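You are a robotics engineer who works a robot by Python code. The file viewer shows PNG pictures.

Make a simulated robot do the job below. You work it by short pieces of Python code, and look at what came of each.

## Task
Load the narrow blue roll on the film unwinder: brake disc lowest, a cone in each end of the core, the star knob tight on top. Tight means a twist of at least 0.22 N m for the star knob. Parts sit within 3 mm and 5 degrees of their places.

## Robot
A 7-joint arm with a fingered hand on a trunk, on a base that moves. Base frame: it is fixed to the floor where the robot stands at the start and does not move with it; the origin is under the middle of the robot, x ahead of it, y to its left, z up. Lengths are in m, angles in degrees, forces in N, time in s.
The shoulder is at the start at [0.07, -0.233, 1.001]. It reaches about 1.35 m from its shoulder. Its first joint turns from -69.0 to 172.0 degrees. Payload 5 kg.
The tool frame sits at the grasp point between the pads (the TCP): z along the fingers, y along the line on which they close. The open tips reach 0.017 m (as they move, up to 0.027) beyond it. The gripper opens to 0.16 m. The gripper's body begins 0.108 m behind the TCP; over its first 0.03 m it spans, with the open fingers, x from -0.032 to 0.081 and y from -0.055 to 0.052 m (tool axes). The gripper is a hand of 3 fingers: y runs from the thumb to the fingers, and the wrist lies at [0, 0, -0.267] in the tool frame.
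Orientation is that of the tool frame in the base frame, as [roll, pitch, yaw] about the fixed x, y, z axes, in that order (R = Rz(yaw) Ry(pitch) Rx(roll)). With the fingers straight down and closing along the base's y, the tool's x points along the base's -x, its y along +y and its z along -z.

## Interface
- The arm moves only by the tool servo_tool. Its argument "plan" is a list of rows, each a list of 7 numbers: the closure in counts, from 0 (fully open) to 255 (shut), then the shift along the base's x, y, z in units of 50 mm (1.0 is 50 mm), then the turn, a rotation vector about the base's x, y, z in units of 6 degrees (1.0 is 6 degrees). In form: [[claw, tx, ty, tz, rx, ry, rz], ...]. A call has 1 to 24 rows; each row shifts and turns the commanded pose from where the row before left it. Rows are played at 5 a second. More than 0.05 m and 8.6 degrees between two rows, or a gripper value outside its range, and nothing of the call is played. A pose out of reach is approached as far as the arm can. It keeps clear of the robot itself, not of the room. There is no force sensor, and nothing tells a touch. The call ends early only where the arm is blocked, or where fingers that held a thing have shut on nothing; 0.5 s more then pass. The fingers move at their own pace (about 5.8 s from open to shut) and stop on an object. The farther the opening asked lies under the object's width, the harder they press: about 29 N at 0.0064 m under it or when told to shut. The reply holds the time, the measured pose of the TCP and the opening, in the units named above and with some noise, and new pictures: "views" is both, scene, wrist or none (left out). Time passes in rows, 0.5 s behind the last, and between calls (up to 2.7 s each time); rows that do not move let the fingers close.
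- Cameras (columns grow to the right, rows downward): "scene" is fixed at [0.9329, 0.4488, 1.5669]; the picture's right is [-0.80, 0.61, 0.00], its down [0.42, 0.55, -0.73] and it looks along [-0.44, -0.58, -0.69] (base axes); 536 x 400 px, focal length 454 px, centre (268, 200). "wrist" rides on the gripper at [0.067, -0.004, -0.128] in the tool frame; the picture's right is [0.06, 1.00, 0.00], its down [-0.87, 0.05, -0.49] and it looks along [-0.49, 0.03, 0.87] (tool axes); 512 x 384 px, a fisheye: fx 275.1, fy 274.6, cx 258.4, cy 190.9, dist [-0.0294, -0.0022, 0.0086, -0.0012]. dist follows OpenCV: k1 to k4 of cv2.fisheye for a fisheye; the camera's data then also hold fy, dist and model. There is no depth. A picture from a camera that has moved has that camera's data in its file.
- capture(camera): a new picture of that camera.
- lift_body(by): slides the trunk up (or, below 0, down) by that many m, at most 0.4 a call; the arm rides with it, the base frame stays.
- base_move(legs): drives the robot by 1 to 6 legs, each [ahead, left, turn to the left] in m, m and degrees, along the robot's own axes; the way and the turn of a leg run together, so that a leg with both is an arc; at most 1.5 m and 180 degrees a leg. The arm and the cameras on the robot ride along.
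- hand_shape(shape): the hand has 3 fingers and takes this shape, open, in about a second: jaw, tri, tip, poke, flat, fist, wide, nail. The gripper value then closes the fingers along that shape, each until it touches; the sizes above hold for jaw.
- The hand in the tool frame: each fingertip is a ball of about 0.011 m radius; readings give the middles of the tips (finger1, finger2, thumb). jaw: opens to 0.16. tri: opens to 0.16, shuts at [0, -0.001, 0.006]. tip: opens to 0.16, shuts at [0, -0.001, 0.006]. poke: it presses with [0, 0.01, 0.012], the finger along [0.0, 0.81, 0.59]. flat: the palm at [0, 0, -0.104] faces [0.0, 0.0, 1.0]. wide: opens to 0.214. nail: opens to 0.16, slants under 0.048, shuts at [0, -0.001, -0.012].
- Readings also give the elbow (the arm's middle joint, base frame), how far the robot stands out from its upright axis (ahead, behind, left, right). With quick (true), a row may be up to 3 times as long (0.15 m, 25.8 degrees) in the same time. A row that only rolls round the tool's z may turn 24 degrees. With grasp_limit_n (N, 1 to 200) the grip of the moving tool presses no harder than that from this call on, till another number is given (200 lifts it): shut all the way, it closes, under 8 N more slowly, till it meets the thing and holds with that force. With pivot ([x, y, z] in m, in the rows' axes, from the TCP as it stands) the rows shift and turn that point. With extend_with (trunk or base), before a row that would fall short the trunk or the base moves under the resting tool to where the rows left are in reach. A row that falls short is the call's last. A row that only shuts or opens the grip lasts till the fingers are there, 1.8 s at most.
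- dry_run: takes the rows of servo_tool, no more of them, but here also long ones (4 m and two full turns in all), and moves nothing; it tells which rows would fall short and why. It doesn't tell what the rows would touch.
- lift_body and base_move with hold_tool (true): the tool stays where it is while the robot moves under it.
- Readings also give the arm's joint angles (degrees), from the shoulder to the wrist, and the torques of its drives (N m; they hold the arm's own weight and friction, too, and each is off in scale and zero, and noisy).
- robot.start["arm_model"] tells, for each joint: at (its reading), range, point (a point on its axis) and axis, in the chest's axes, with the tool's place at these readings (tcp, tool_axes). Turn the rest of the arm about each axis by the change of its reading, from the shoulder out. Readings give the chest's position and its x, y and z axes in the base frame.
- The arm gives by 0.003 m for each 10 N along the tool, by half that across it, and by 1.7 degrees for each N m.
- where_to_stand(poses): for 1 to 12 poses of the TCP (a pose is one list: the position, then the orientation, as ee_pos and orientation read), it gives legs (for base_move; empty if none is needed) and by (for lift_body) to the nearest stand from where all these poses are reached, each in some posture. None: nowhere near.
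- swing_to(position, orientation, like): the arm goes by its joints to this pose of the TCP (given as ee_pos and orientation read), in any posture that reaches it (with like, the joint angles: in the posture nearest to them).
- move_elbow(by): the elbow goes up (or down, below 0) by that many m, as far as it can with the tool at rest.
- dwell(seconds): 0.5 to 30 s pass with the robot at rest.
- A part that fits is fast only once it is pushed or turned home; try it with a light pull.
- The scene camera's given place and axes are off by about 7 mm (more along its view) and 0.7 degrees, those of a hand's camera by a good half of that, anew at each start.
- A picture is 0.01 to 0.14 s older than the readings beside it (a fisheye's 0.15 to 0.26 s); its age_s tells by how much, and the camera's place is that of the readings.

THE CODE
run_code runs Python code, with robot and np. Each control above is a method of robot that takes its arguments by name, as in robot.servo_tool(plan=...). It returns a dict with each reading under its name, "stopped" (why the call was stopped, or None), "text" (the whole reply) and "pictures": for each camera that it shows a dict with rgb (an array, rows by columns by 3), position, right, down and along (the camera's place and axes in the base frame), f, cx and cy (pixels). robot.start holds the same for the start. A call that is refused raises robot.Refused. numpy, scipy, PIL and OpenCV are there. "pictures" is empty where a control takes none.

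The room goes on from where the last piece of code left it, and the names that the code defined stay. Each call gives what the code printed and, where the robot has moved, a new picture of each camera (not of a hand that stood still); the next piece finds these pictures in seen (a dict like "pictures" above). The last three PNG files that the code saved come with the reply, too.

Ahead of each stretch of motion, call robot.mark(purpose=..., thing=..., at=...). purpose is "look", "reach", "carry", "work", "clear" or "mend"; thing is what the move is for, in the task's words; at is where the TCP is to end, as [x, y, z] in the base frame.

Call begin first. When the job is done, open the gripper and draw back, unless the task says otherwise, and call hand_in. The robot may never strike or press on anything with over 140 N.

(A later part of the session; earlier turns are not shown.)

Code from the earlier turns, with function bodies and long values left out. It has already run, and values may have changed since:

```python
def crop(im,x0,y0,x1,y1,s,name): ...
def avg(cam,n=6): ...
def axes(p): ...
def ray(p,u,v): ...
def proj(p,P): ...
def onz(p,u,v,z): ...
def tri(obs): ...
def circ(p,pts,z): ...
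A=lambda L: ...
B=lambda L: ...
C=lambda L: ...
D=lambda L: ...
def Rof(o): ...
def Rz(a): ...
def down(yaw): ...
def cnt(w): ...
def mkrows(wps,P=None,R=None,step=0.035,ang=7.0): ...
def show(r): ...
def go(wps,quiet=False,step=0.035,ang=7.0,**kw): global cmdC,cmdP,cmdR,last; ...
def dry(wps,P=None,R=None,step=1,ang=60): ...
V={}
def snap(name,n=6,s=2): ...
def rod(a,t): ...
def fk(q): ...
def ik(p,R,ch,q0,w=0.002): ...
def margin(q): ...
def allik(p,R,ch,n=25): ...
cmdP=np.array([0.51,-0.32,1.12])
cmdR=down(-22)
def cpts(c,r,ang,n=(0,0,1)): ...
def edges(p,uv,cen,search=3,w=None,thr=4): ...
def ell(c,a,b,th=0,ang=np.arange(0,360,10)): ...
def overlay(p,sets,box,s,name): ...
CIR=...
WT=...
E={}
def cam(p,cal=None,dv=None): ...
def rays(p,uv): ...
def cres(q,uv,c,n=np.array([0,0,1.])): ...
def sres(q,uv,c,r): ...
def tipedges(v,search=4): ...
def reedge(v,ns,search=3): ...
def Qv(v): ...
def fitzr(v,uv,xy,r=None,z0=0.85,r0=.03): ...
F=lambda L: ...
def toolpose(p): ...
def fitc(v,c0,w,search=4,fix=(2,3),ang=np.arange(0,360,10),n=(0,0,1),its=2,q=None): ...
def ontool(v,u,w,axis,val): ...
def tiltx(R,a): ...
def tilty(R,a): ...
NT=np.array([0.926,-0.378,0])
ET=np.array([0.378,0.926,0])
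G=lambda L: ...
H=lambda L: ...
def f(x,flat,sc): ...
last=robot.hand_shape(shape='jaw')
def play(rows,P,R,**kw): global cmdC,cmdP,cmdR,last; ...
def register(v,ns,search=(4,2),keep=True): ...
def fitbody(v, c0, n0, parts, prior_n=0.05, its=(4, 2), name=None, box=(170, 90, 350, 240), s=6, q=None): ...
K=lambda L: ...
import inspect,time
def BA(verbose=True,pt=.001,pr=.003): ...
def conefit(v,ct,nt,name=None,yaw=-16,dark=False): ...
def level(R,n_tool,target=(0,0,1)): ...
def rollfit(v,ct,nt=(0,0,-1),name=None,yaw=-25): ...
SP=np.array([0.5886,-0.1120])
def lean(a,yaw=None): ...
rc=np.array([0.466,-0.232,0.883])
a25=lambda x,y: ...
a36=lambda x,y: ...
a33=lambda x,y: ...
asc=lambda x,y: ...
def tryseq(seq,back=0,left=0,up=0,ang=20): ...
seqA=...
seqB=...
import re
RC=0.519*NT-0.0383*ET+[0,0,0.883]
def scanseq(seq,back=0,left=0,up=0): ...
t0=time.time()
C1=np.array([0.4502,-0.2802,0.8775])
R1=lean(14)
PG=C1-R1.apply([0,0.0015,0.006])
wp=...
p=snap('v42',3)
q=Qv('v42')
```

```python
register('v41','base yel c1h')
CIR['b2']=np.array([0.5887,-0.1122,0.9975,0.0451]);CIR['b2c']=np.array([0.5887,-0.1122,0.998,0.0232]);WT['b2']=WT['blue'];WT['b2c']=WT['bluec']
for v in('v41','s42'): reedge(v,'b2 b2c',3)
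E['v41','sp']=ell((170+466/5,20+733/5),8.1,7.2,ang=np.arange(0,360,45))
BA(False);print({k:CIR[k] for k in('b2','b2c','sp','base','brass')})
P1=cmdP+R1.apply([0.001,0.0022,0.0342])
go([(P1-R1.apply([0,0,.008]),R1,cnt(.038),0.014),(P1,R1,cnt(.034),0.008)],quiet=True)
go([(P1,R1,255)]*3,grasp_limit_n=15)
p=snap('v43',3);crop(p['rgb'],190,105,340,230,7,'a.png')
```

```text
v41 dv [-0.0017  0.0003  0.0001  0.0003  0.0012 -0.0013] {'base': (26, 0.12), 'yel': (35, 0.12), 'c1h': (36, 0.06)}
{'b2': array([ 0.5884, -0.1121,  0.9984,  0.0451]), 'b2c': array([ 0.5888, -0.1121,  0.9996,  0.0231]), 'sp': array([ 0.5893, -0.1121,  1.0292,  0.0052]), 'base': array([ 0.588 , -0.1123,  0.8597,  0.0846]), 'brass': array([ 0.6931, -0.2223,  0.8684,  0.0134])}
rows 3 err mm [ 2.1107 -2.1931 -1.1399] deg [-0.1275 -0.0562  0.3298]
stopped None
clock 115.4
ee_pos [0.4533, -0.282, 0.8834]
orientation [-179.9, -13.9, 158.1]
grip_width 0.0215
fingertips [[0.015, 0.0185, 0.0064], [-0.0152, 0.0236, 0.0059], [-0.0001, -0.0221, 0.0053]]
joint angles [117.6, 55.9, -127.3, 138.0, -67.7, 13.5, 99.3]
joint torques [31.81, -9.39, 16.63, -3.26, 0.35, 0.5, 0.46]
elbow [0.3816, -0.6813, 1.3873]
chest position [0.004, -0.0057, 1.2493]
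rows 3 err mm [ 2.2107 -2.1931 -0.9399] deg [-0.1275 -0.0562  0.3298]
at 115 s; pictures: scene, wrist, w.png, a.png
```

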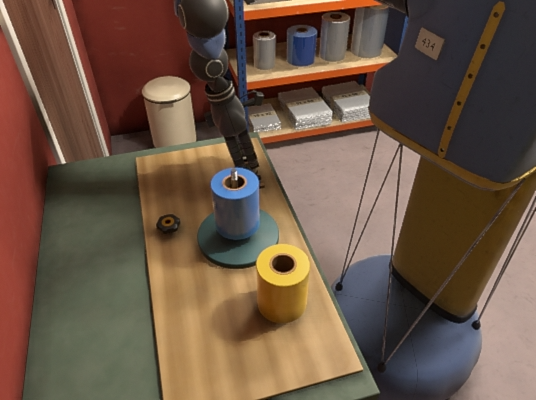

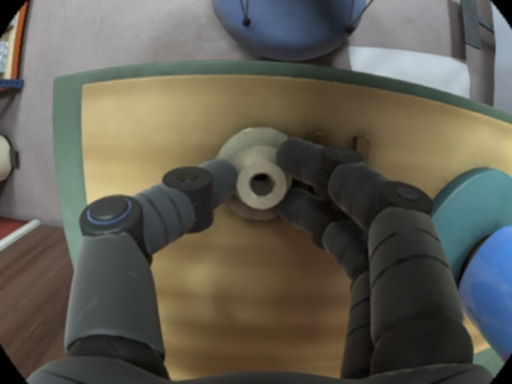

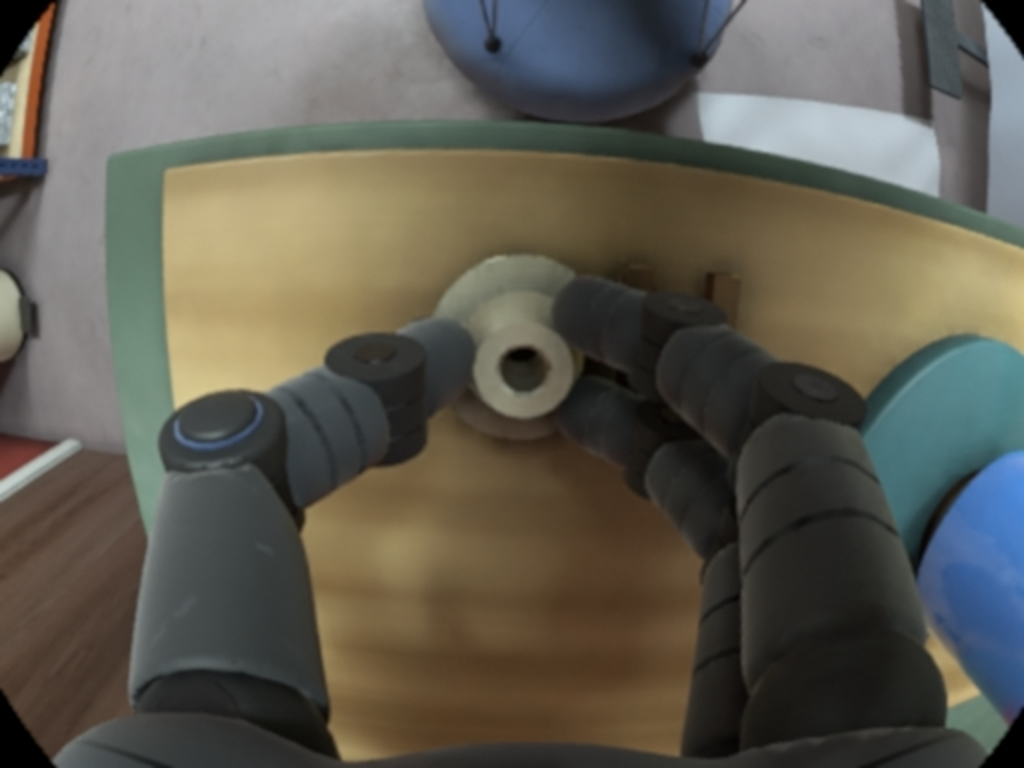

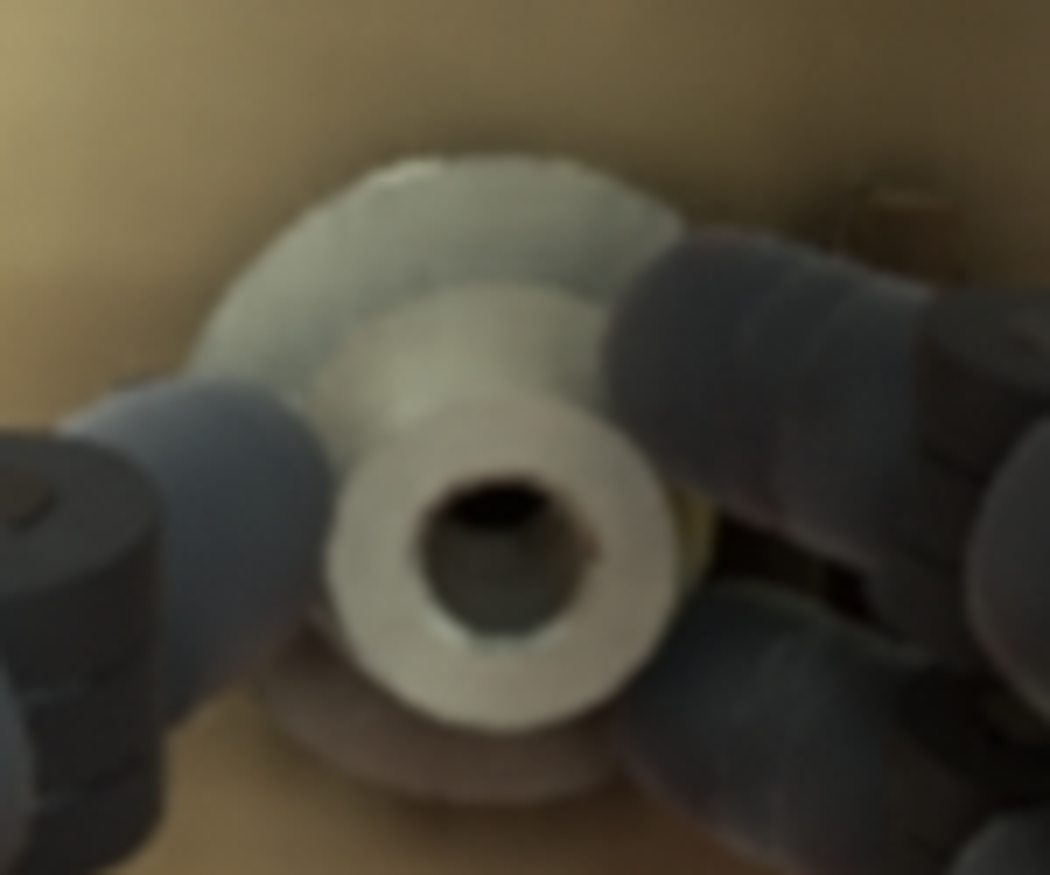

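```python
robot.mark(purpose='carry',thing='upper cone',at=[float(x) for x in RC])
go([(P1+[0,0,.016],R1,255,0.008),(RC+[-0.004,-0.015,0.04],lean(35),255,0.015)])
go_last=last
p=snap('v44',3)
def conefit2(v,ct,nt,name=None):
    q=Qv(v);t,Rm=q['t'],q['Rm']
    # work in tool axes turned so that z is up
    Ft=np.diag([-1.,1,-1]);qq=dict(q);qq['position']=Ft@Rm.T@(q['position']-t)
    for k in('right','down','along'): qq[k]=Ft@Rm.T@q[k]
    qq['t']=np.zeros(3);qq['Rm']=Ft
    parts=[(0,.0135,np.arange(-100,101,8),(-.5,-.5,-.5)),(0,.0064,np.arange(0,360,12),(.6,.6,.6)),(-.024,.0295,np.arange(160,250,5),(0,-.3,-1)),(-.024,.0295,np.arange(-35,15,5),None)]
    c,n=fitbody(v,Ft@ct,Ft@nt,parts,prior_n=.3,its=(5,3,2),name=name,box=(190,105,340,230),s=7,q=qq)
    return Ft@c,Ft@n
g43=conefit2('v43',[0.002,0.001,0.0],[np.sin(.244),0,-np.cos(.244)],'a.png')
g44=conefit2('v44',*g43,'b.png')
```

```text
stopped None
clock 116.8
ee_pos [0.4622, -0.2456, 0.9239]
orientation [-179.9, -35.1, 158.2]
grip_width 0.0216
fingertips [[0.0143, 0.0184, 0.0059], [-0.0146, 0.0219, 0.0059], [-0.0001, -0.0221, 0.0053]]
joint angles [116.2, 51.4, -126.4, 126.3, -66.8, 38.6, 92.9]
joint torques [37.06, -6.66, 18.83, -3.55, 0.31, 1.29, 0.27]
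elbow [0.4152, -0.6515, 1.3956]
chest position [0.0044, -0.0059, 1.2491]
rows 5 err mm [0.0834 1.0478 0.9   ] deg [-0.0384  0.1234  0.4631]
c [-0.0005  0.0014 -0.0001] n [-0.2378 -0.0093  0.9713] res [(26, 0.11, 0.21), (30, -0.3, 0.4), (18, 0.0, 0.17), (10, 0.03, 0.07)]
 in tool [0.0005 0.0014 0.0001] [ 0.2378 -0.0093 -0.9713]
c [-0.0014  0.0012  0.0022] n [-0.2168 -0.0131  0.9761] res [(25, 0.01, 0.29), (30, 1.06, 1.06), (13, -0.18, 0.23), (8, -0.21, 0.24)]
 in tool [ 0.0014  0.0012 -0.0022] [ 0.2168 -0.0131 -0.9761]
at 117 s; pictures: scene, wrist, w.png, a.png, b.png
```

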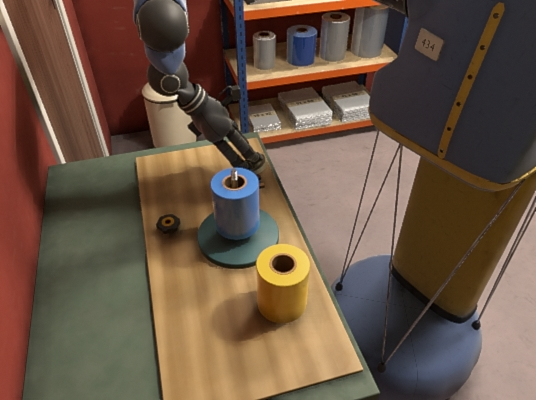

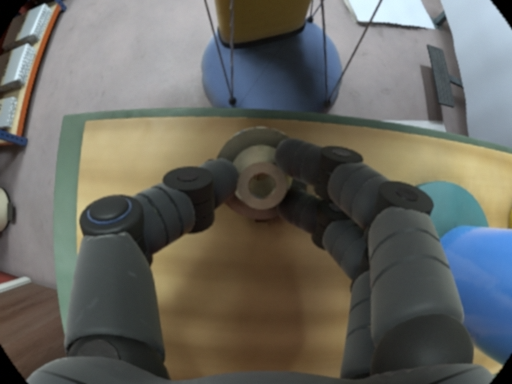

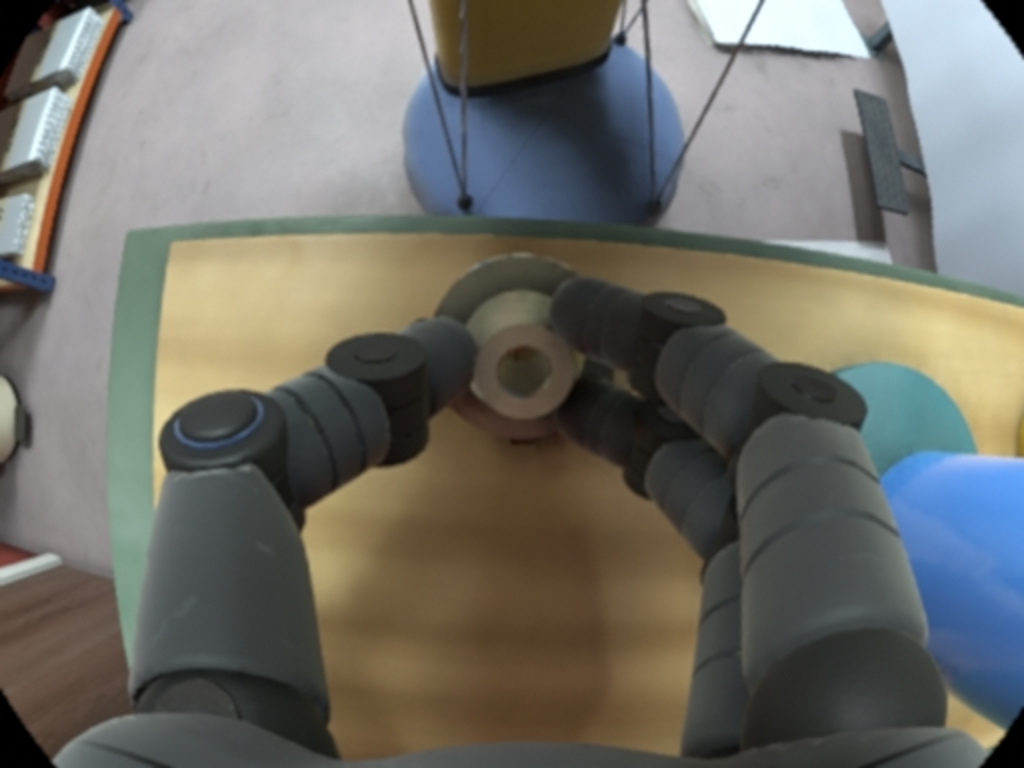

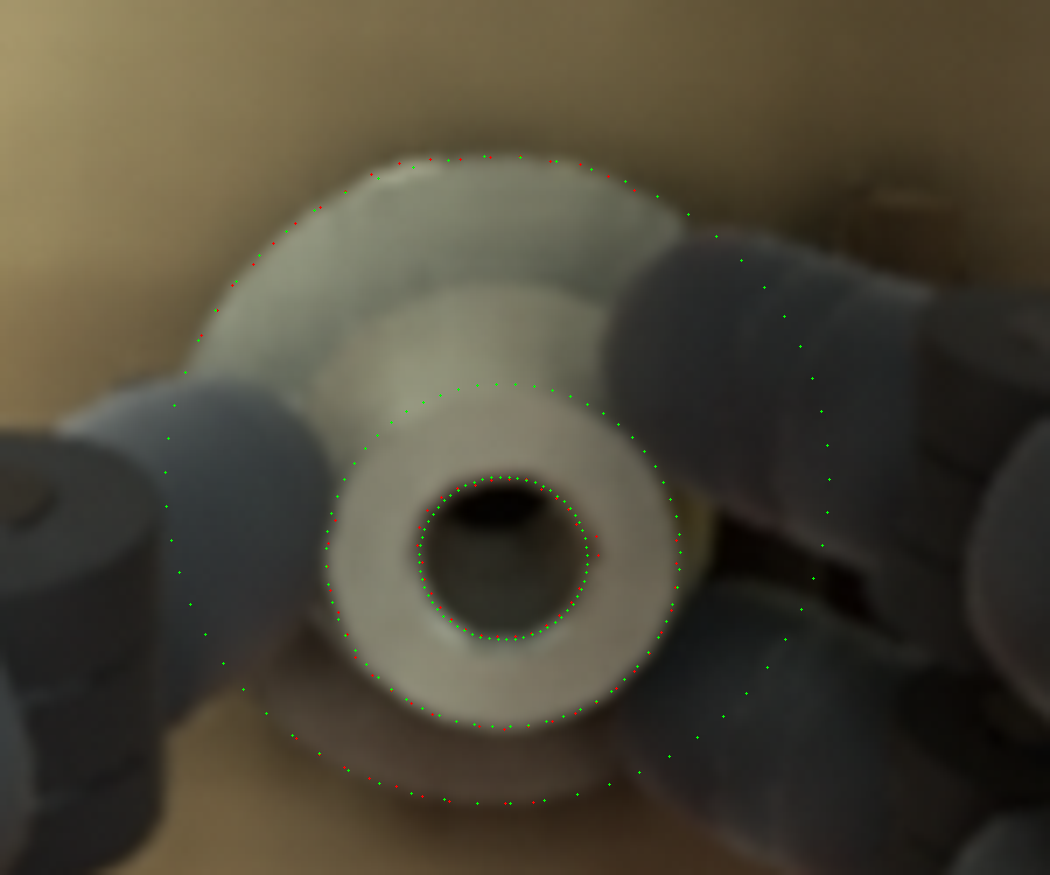

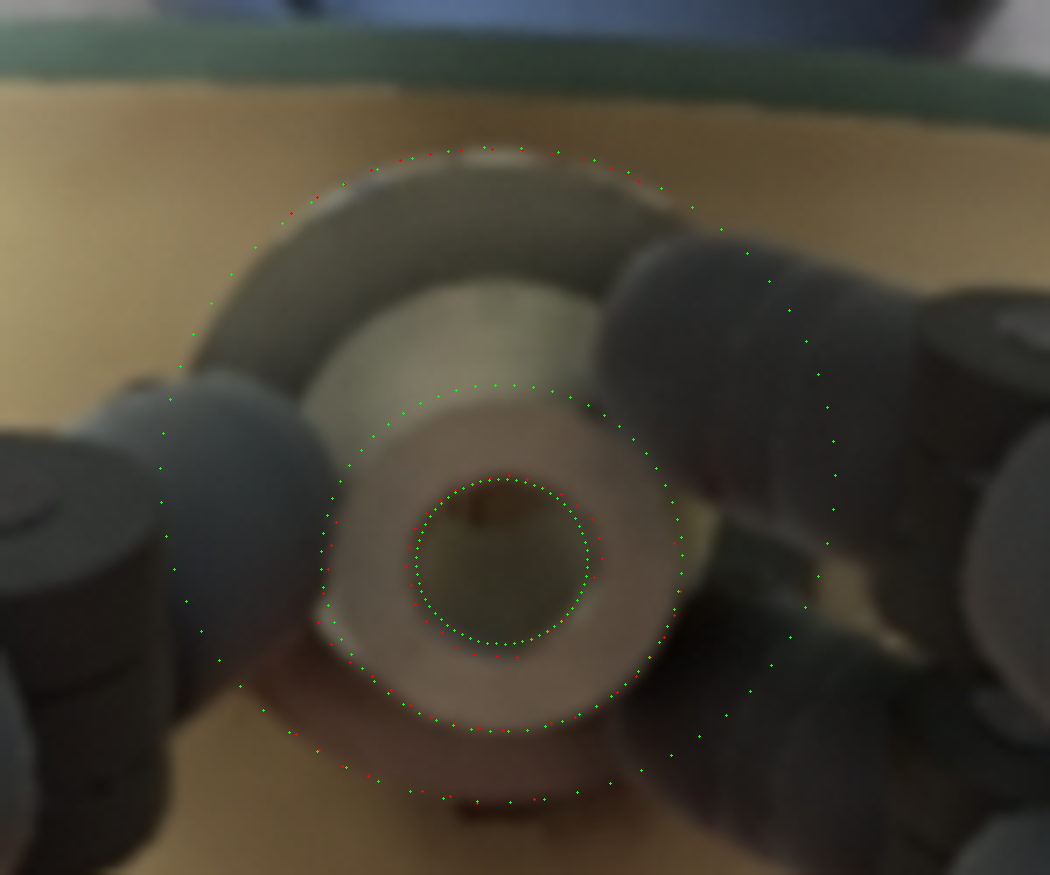

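```python
R2=lean(80);fi=np.array([-0.0049,0.0015,0.0234]);TL=0.5055*NT-0.0383*ET+[0,0,0.8837];PL=TL-R2.apply(fi);print(PL)
wp=[(PL+[0,0,.022],lean(64),255),(PL+[0,0,.008],R2,255,0.006)]
dry(wp+[(PL,R2,255)],ang=7)
go(wp+[wp[-1]],ang=6)
p=snap('v45',3);V['s45']=avg('scene',3);crop(V['s45']['rgb'],80,90,290,240,5,'b.png');crop(p['rgb'],190,105,340,260,6,'a.png')
q=Qv('v45');X=q['t']+q['Rm']@fi;print(X@NT,X@ET,X[2])
```

```text
[ 0.4736 -0.2363  0.8926]
9 every row is in reach
fingertips at the last pose, as now bent (base frame): [[0.474, -0.217, 0.906], [0.48, -0.215, 0.876], [0.462, -0.255, 0.891]]
stopped None
clock 119.0
ee_pos [0.4748, -0.2383, 0.8999]
orientation [179.0, -79.6, 158.7]
grip_width 0.0216
fingertips [[0.0143, 0.0184, 0.0059], [-0.0146, 0.0219, 0.0059], [-0.0001, -0.0221, 0.0053]]
joint angles [104.4, 32.7, -144.2, 100.6, -73.8, 82.5, 58.3]
joint torques [48.39, -1.84, 15.73, -4.98, -0.9, 1.86, 0.49]
elbow [0.5467, -0.5184, 1.3426]
chest position [0.0059, -0.0062, 1.2498]
rows 9 err mm [ 1.2037 -1.9788 -0.6889] deg [ 0.0162 -0.4371 -0.0786]
0.5078221810992418 -0.03983627773415393 0.8906661127732011
at 119 s; pictures: scene, wrist, w.png, b.png, a.png
```

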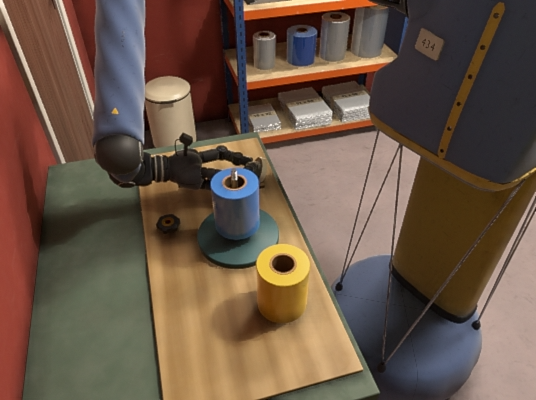

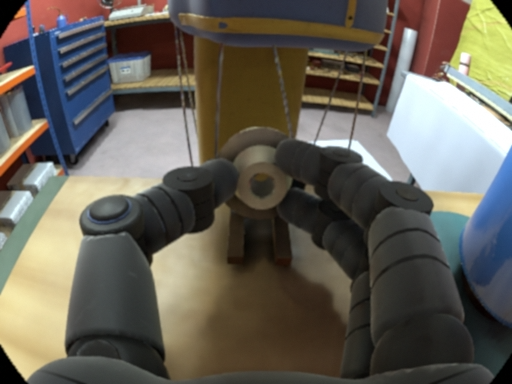

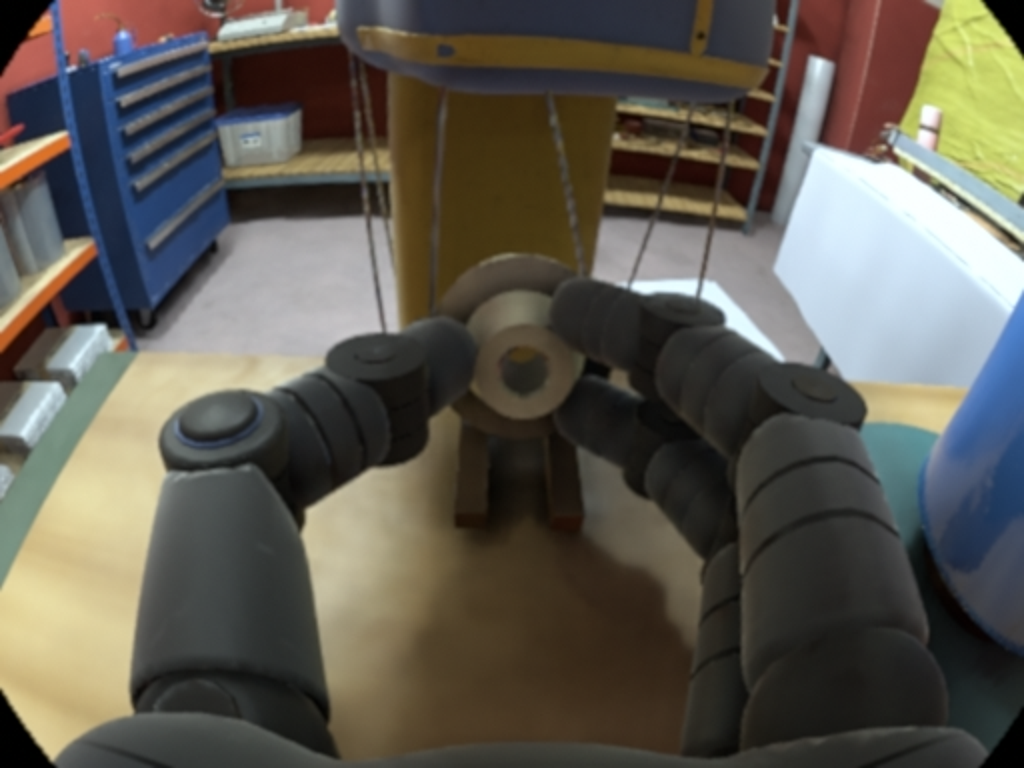

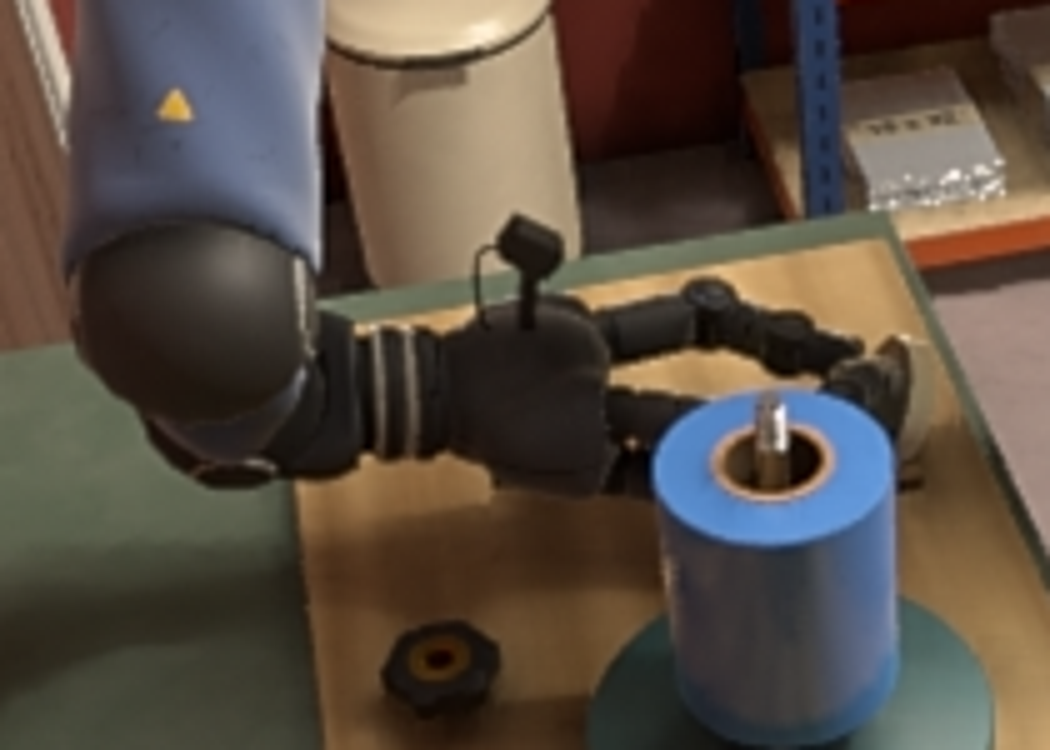

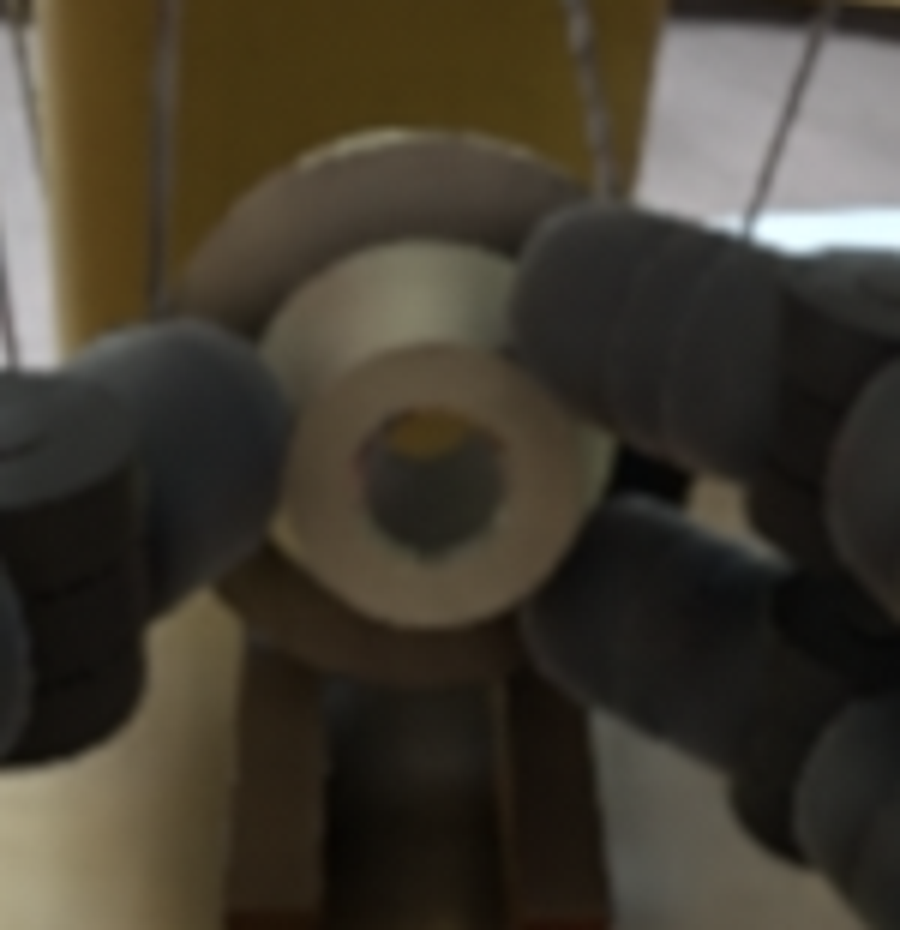

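```python
for x,y in[(322,910),(513,910),(228,908),(610,912)]:
    X=onz(q,190+x/6,105+y/6,.8554);print(X@NT,X@ET)
P1=cmdP-0.0015*NT+0.0003*ET+[0,0,-0.0075]
go([(P1,R2,255,0.003)])
go([(P1,R2,cnt(.028)),(P1,R2,cnt(.034)),(P1,R2,cnt(.04)),(P1,R2,cnt(.055)),(P1,R2,cnt(.055))])
p=snap('v46',3);V['s46']=avg('scene',3);crop(V['s46']['rgb'],210,135,290,215,10,'b.png');crop(p['rgb'],180,105,340,280,5,'a.png')
```

```text
0.544314363085677 -0.04777515560491678
0.5432309603843559 -0.028321752801589446
0.5447671608781791 -0.05728515638571458
0.5431189734615598 -0.018253435064582012
stopped None
clock 120.1
ee_pos [0.4744, -0.2366, 0.8933]
orientation [177.8, -80.4, 159.9]
grip_width 0.0222
fingertips [[0.0148, 0.0181, 0.0049], [-0.0155, 0.0207, 0.005], [0.0004, -0.0222, 0.0039]]
joint angles [103.7, 31.8, -144.9, 99.8, -73.6, 83.4, 57.2]
joint torques [44.25, -0.1, 12.69, -3.97, -0.34, -0.5, 0.53]
elbow [0.5497, -0.5083, 1.3374]
chest position [0.0051, -0.0047, 1.2506]
rows 3 err mm [ 2.0793 -1.1236  0.2111] deg [ 0.4935  0.2379 -0.0623]
stopped None
clock 122.4
ee_pos [0.4741, -0.2351, 0.8918]
orientation [178.4, -80.1, 159.5]
grip_width 0.0542
fingertips [[0.0146, 0.0389, 0.0061], [-0.015, 0.0385, 0.0063], [0.0003, -0.0386, 0.0056]]
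joint angles [103.5, 32.1, -144.5, 100.0, -73.5, 82.8, 57.8]
joint torques [48.38, -2.15, 14.54, -3.55, -0.97, 1.64, 0.53]
elbow [0.5519, -0.5129, 1.3327]
chest position [0.0054, -0.0049, 1.2505]
rows 5 err mm [ 1.7793  0.3764 -1.2889] deg [ 0.2939 -0.0075  0.1297]
at 122 s; pictures: scene, wrist, w.png, b.png, a.png
```

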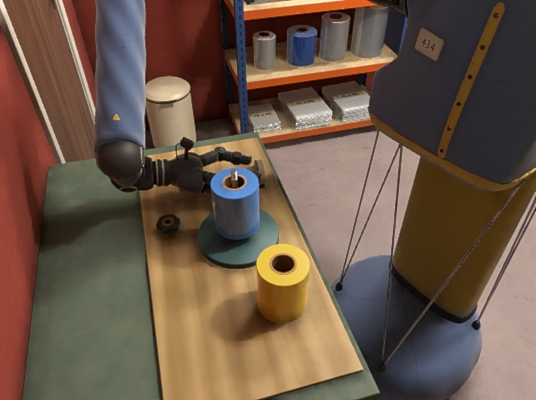

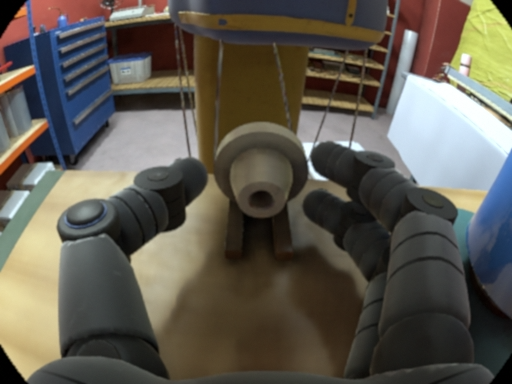

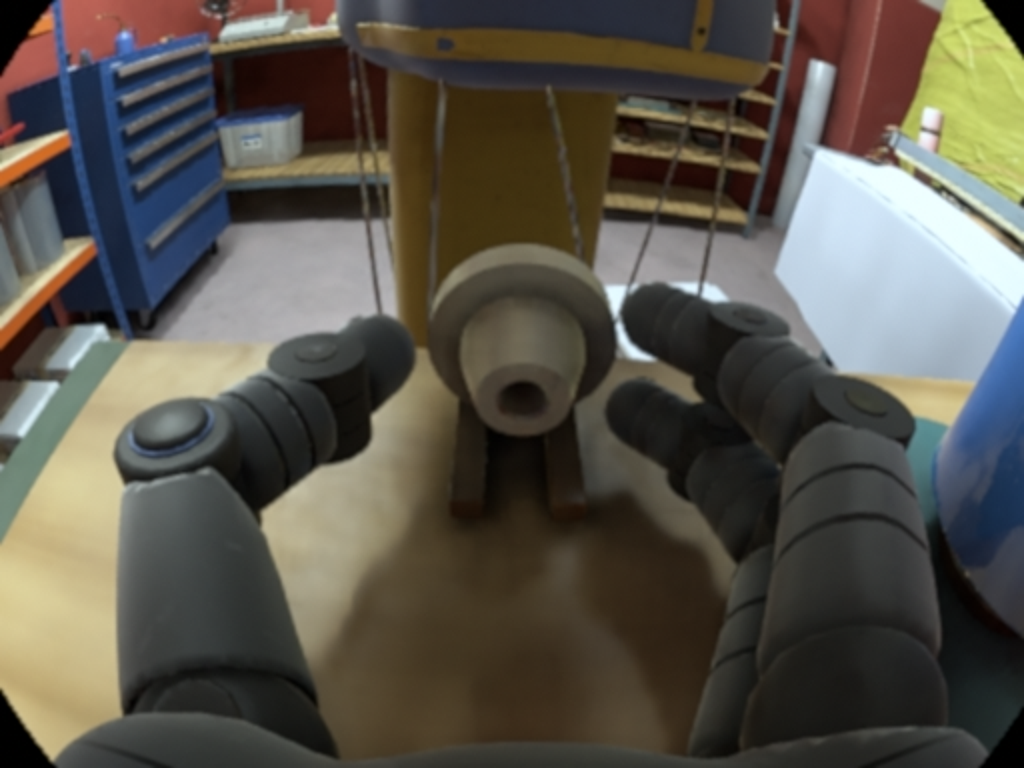

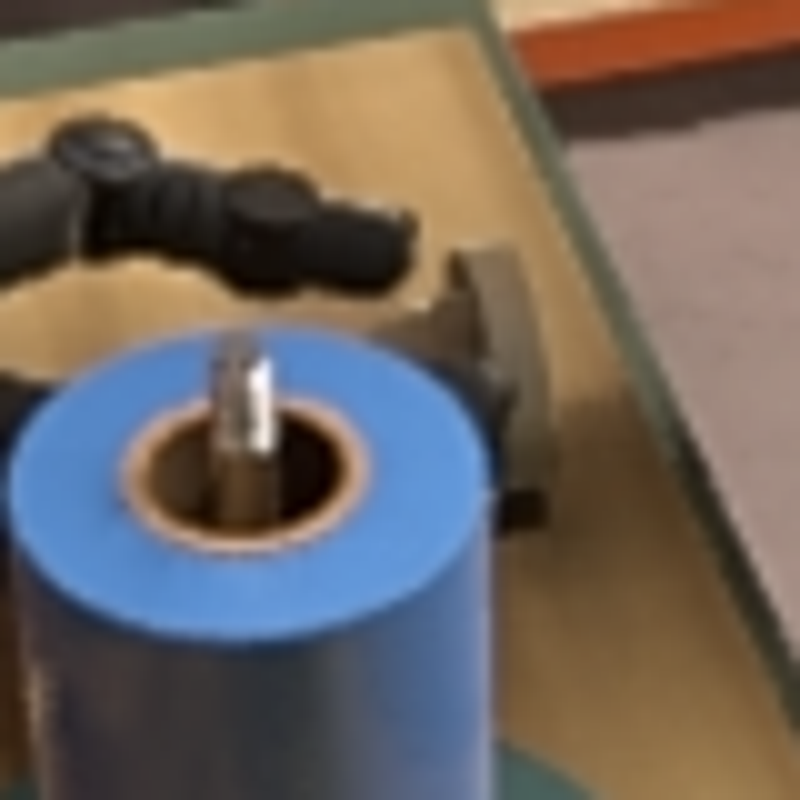

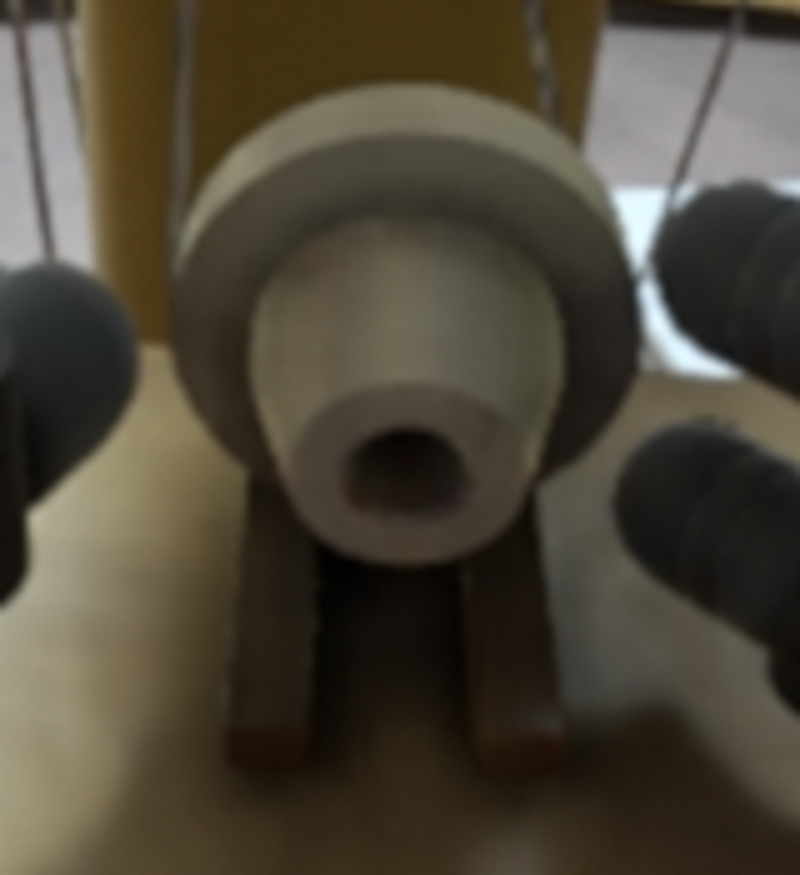

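```python
p=snap('v46',3);q=Qv('v46');J=lambda L:[(180+x/5,105+y/5) for x,y in L]
parts=[(0,.0134,J([(290,470),(407,381),(525,472),(407,566),(325,406),(492,408),(490,538),(325,538)]),None),
(-.024,.0295,J([(407,133),(300,158),(215,225),(520,160),(600,228),(172,335),(200,425),(240,468),(640,335),(610,428),(565,472)]),None),
(-.036,.0295,J([(407,83),(300,110),(225,168),(520,110),(595,175)]),None),(-.024,.0186,J([(249,350),(565,350),(300,248),(520,250),(407,212)]),None)]
cT,nT=fitbody('v46',0.529*NT-0.0383*ET+[0,0,.883],NT,parts,prior_n=1,its=(2,),name='a.png',box=(180,105,340,280),s=5)
print('tip',cT@NT,cT@ET,cT[2],'axis',nT@NT,nT@ET,nT[2])
for x,y in[(228,730),(312,730),(478,735),(567,735)]:
    X=onz(q,*J([(x,y)])[0],.8554);print(X@NT,X@ET)
for t_ in q['tips']:
    X=q['t']+q['Rm']@t_;print('tip',X@NT,X@ET,X[2])
```

```text
c [ 0.4766 -0.234   0.8827] n [ 0.9283 -0.3715 -0.0122] res [(8, -0.14, 0.24), (11, -0.34, 0.41), (5, 0.19, 0.4), (5, 1.41, 1.41)]
 in tool [-0.0092  0.0019  0.    ] [-0.1834  0.0066 -0.983 ]
tip 0.5297861382957316 -0.03647448400531165 0.8827046889636452 axis 1.0000819595998816 0.006858078530390175 -0.012206031555670642
0.5449672955469326 -0.05525486000197926
0.5441856992619849 -0.045530630639161
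0.5437394057025235 -0.02615729121878013
0.5432873427706376 -0.015549049193683061
tip 0.5197266101623432 0.00044132648548439164 0.9052645840701952
tip 0.5246029543886562 0.00018306573453437378 0.8760665850011297
tip 0.5226832189650576 -0.07700360537648022 0.8908877784316384
at 122 s; pictures: w.png, a.png
```

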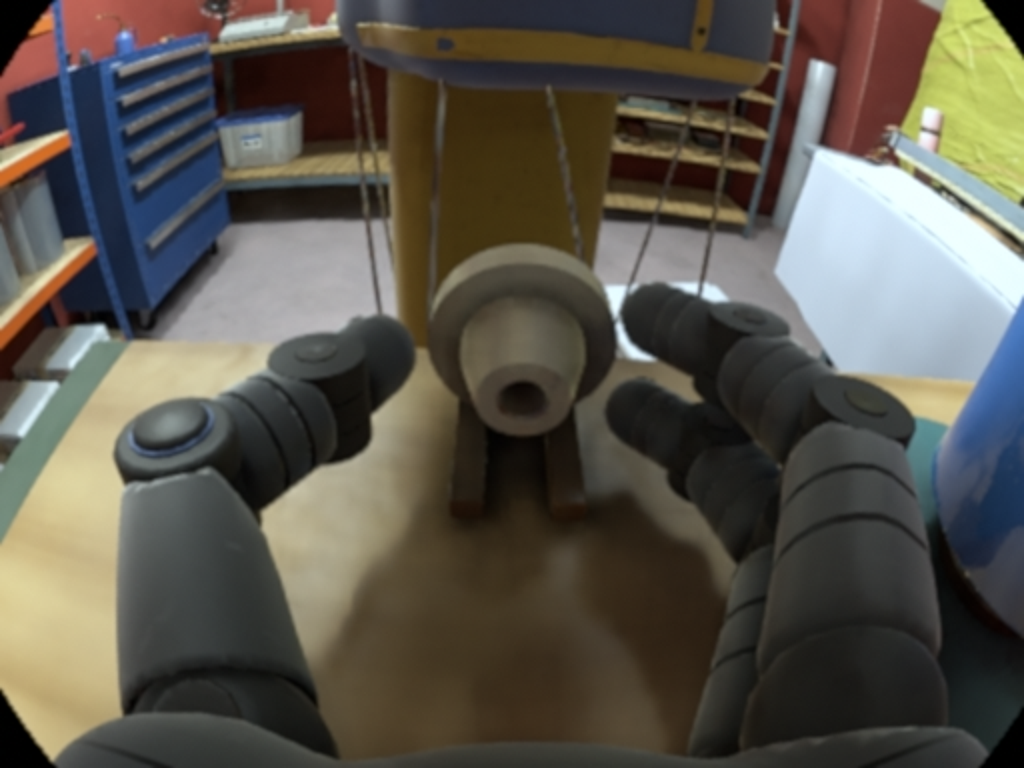

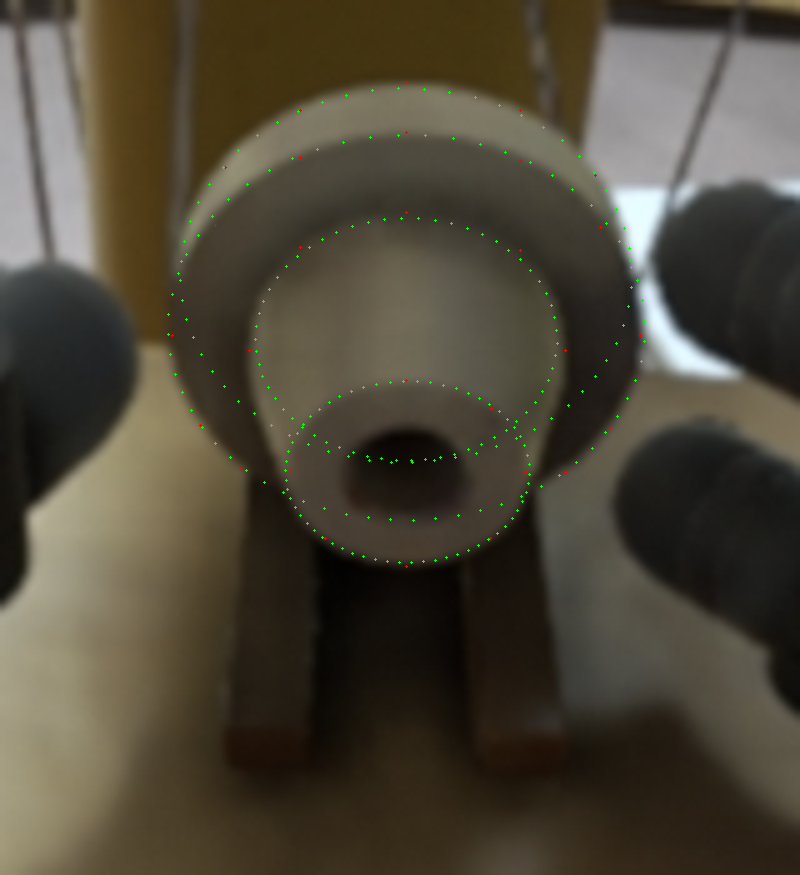

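```python
def NE(n,e,z): return (n*NT+e*ET)/(NT@NT)+np.array([0,0,z])
R3=lean(-52)
for back,left in((.18,0),(.22,0),(.26,0),(.18,.07),(.22,.08),(.15,.12),(.1,.2)):
    sh=np.array([back,-left,0])
    wp=[(NE(.545,-.04,.95),lean(65),150),(NE(.47,-.06,.99)+sh,lean(0),150),(NE(.45,-.07,.91)+sh,R3,150),(NE(.47,-.07,.895)+sh,R3,150),(NE(.51,-.038,.886)+sh,R3,150),(NE(.51,-.038,.96)+sh,lean(-35),150),(NE(.55,.03,1.09)+sh,lean(-10),150),(np.array([*SP,1.07])+sh,lean(0),150),(np.array([*SP,1.01])+sh,lean(0),150),(np.array([.693,-.222,1.0])+sh,lean(0),150),(np.array([.693,-.222,.868])+sh,lean(0),150)]
    print(back,left,end=' ');rows,_,_=mkrows(wp,step=1,ang=27);print(len(rows),robot.dry_run(plan=rows)['text'].split('\n')[0][:160])
```

```text
0.18 0 14 would fall short: row 6, 7, 8 (row 6: joint 4 at its end (1 is at the shoulder); short by 0.041 m and 25.0 degrees; another posture of the arm reaches the last 
0.22 0 14 would fall short: row 6, 7 (row 6: joint 3, 4 at its end (1 is at the shoulder); short by 0.018 m and 11.0 degrees; another posture of the arm reaches the last 
0.26 0 14 every row is in reach
0.18 0.07 14 would fall short: row 6, 7, 8 (row 6: joint 3, 4 at its end (1 is at the shoulder); short by 0.041 m and 26.0 degrees; another posture of the arm reaches the la
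0.22 0.08 14 would fall short: row 6, 7 (row 6: joint 3, 4 at its end (1 is at the shoulder); short by 0.021 m and 13.0 degrees; another posture of the arm reaches the last 
0.15 0.12 14 would fall short: row 5, 6, 7, 8, 9 (row 5: joint 3, 4 at its end (1 is at the shoulder); short by 0.009 m and 6.0 degrees; another posture of the arm reaches t
0.1 0.2 14 would fall short: row 5, 6, 7, 8, 9 (row 5: joint 3, 4 at its end (1 is at the shoulder); short by 0.017 m and 10.0 degrees; another posture of the arm reaches
at 122 s; pictures: scene, wrist
```

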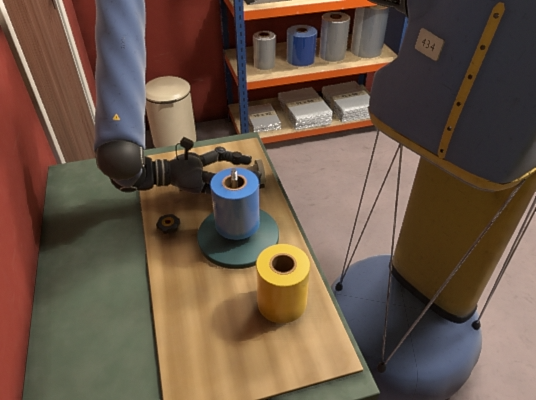

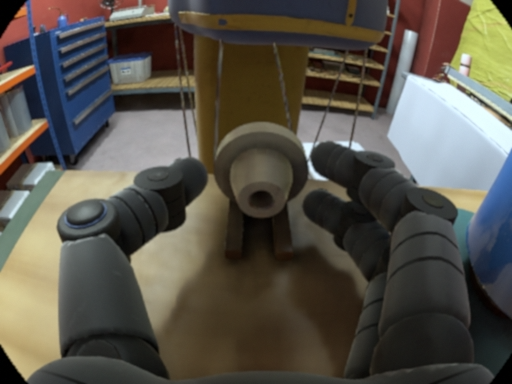

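```python
for v,L in dict(v44=[(715,45),(870,57),(690,0),(765,240),(885,248)],v46=[(606,285),(717,285),(622,358),(230,220),(750,235),(150,330)],v45=[(783,358)],v43=[(700,95),(935,122)]).items():
    print(v,[np.round(onz(Qv(v),x/2,y/2,0)[:2],2) for x,y in L])
print([np.round(onz(Qv('sc'),x,y,0)[:2],2) for x,y in[(536,250),(536,300),(500,390)]])
print(last['stands out'])
for back,left in((.27,-.05),(.25,-.1),(.27,.05)):
    sh=np.array([back,-left,0])
    wp=[(NE(.545,-.04,.95),lean(65),150),(NE(.68,-.04,.97),lean(0),150),(NE(.45,-.07,.91)+sh,R3,150),(NE(.47,-.07,.895)+sh,R3,150),(NE(.51,-.038,.886)+sh,R3,150),(NE(.51,-.038,.96)+sh,lean(-35),150),(NE(.55,.03,1.09)+sh,lean(-10),150),(np.array([*SP,1.07])+sh,lean(0),150),(np.array([*SP,1.01])+sh,lean(0),150),(np.array([.693,-.222,1.0])+sh,lean(0),150),(np.array([.693,-.222,.868])+sh,lean(0),150)]
    print(back,left,end=' ');rows,_,_=mkrows(wp,step=1,ang=27);print(len(rows),robot.dry_run(plan=rows)['text'].split('\n')[0][:160])
```

```text
v44 [array([-0.3,  0.6]), array([-0.23,  1.19]), array([-0.47,  0.62]), array([0.26, 0.45]), array([0.36, 0.82])]
v46 [array([-0.95,  0.76]), array([-0.86,  1.24]), array([-0.53,  0.58]), array([-2.14, -0.69]), array([-1.29,  1.85]), array([-1.18, -0.94])]
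v45 [array([-0.35,  1.15])]
v43 [array([0.26, 0.17]), array([0.4, 0.8])]
[array([-0.84,  0.1 ]), array([-0.59,  0.24]), array([-0.14,  0.36])]
[0.806, 0.28, 0.28, 0.619]
0.27 -0.05 14 every row is in reach
0.25 -0.1 14 every row is in reach
0.27 0.05 14 every row is in reach
at 122 s; pictures: scene, wrist
```

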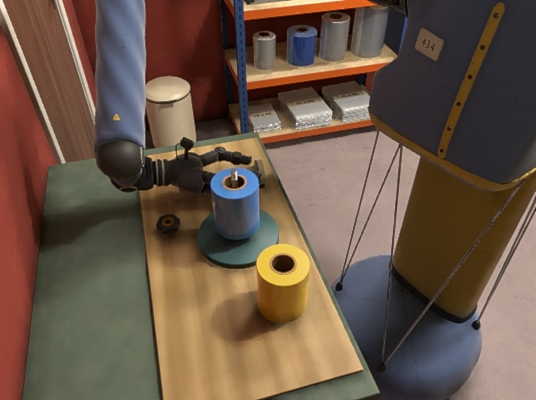

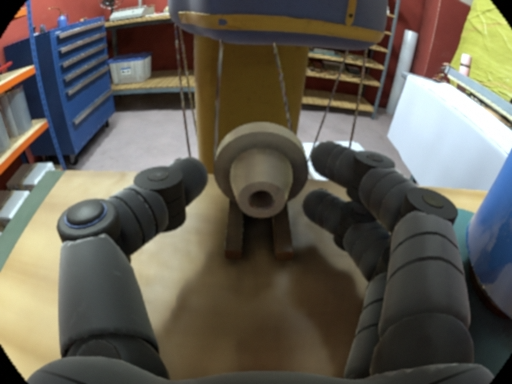

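```python
robot.mark(purpose='clear',thing='upper cone',at=[float(x) for x in NE(.66,-.04,.965)])
w=cnt(.07)
go([(NE(.545,-.04,.905),lean(76),cnt(.055),0.012),(NE(.66,-.04,.965),lean(0),w)],ang=8)
p=snap('v47',2)
robot.mark(purpose='reach',thing='upper cone',at=[float(x) for x in NE(.46,-.075,.895)])
last=robot.base_move(legs=[[-0.27,0.05,0.0]]);print(last['text'])
cmdP=np.array(last['ee_pos']);cmdR=Rof(last['orientation'])
p=snap('v48',3);V['s48']=avg('scene',3)
```

```text
stopped None
clock 125.3
ee_pos [0.5973, -0.2864, 0.9645]
orientation [179.8, 0.2, 157.9]
grip_width 0.0691
fingertips [[0.0151, 0.0449, 0.0058], [-0.0147, 0.0445, 0.0068], [0.0001, -0.0462, 0.0055]]
joint angles [127.8, 48.4, -129.3, 128.9, -67.9, 12.5, 96.6]
joint torques [36.3, -10.37, 19.02, -7.45, 0.13, 0.23, 0.34]
elbow [0.397, -0.6367, 1.4762]
chest position [0.0035, -0.0059, 1.251]
rows 12 err mm [ 1.4745  0.0169 -0.5   ] deg [ 0.1098 -0.2607  0.106 ]
clock: 127.6
ee_pos: [0.3309, -0.2339, 0.9649]
orientation: [179.8, 0.4, 157.9]
grip_width: 0.0691
shape: jaw
fingertips: [[0.0151, 0.0449, 0.0058], [-0.0147, 0.0445, 0.0068], [0.0001, -0.0462, 0.0055]]
joint angles: [127.8, 48.4, -129.3, 128.9, -67.8, 12.5, 96.6]
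joint torques: [36.26, -11.51, 17.42, -6.64, 0.32, 0.39, 0.37]
elbow: [0.131, -0.5821, 1.4733]
trunk travel left (down, up): [-0.642, 0.298]
robot x, y, heading: [-0.2689, 0.0545, 0.2]
stands out: [0.654, 0.28, 0.28, 0.736]
chest position: [-0.2628, 0.0442, 1.2518]
chest axes: [[1.0, 0.0006, -0.0031], [-0.0005, 1.0, 0.0044], [0.0031, -0.0044, 1.0]]
at 128 s; pictures: scene, wrist, w.png
```

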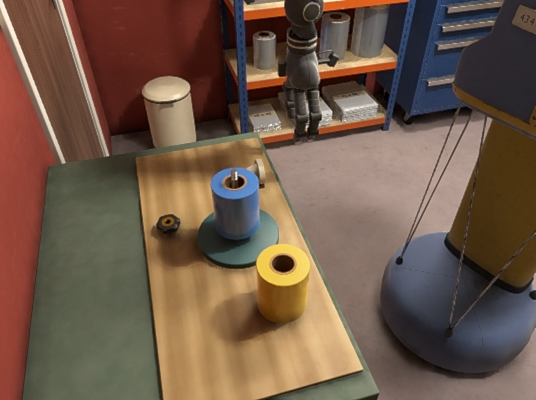

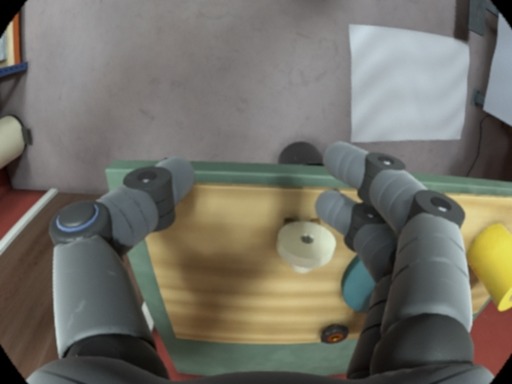

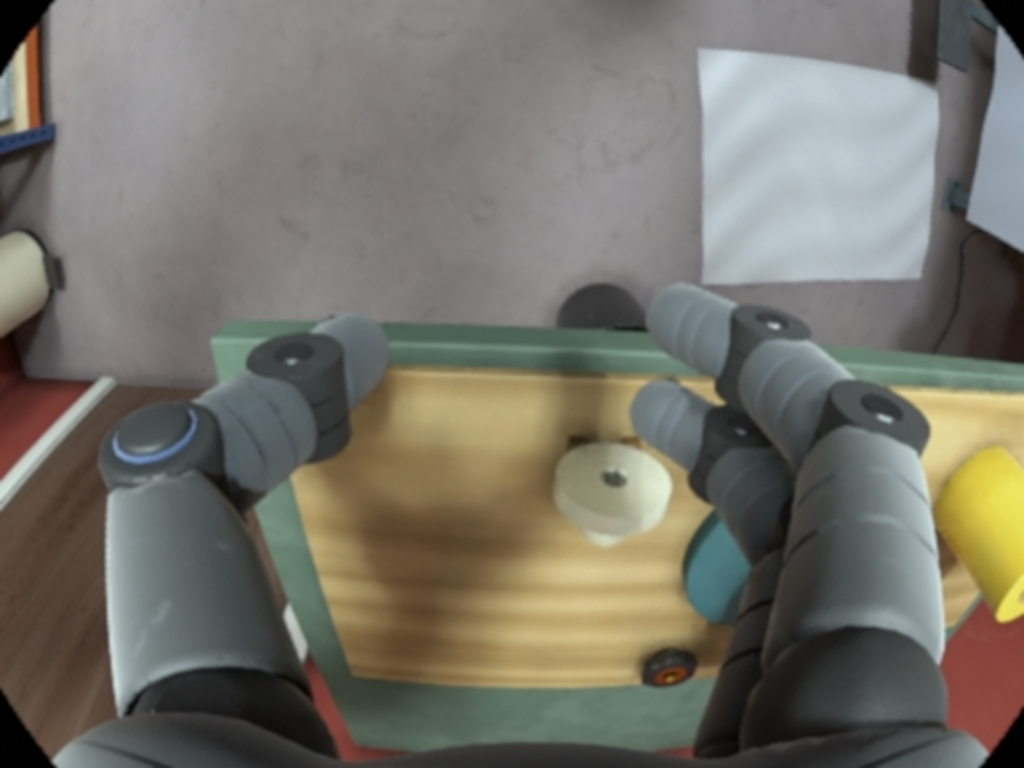

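```python
q=Qv('v48');an=np.arange(0,360,8)
sets=[proj(q,cpts(NE(.494,-.0383,.883),.0295,an,NT)),proj(q,cpts(NE(.494,-.0383,.883),.0065,an,NT)),proj(q,cpts(NE(.506,-.0383,.883),.0295,an,NT)),proj(q,cpts(CIR['brass'][:3],.0134,an)),proj(q,cpts(CIR['base'][:3],.0848,an)),proj(q,cpts([*CIR['yel'][:2],.8475],.045,an))]
overlay(V['v48'],sets,(260,200,512,360),5,'a.png')
qs=Qv('s48');overlay(V['s48'],[proj(qs,q['t']+q['tips']@q['Rm'].T),proj(qs,cpts(NE(.494,-.0383,.883),.0295,an,NT)),proj(qs,cpts(NE(.506,-.0383,.883),.0295,an,NT))],(230,90,340,200),8,'b.png')
print(q['t'],last['ee_pos'])
```

```text
[ 0.3308 -0.2346  0.9648] [0.3309, -0.2339, 0.9649]
at 128 s; pictures: a.png, b.png
```

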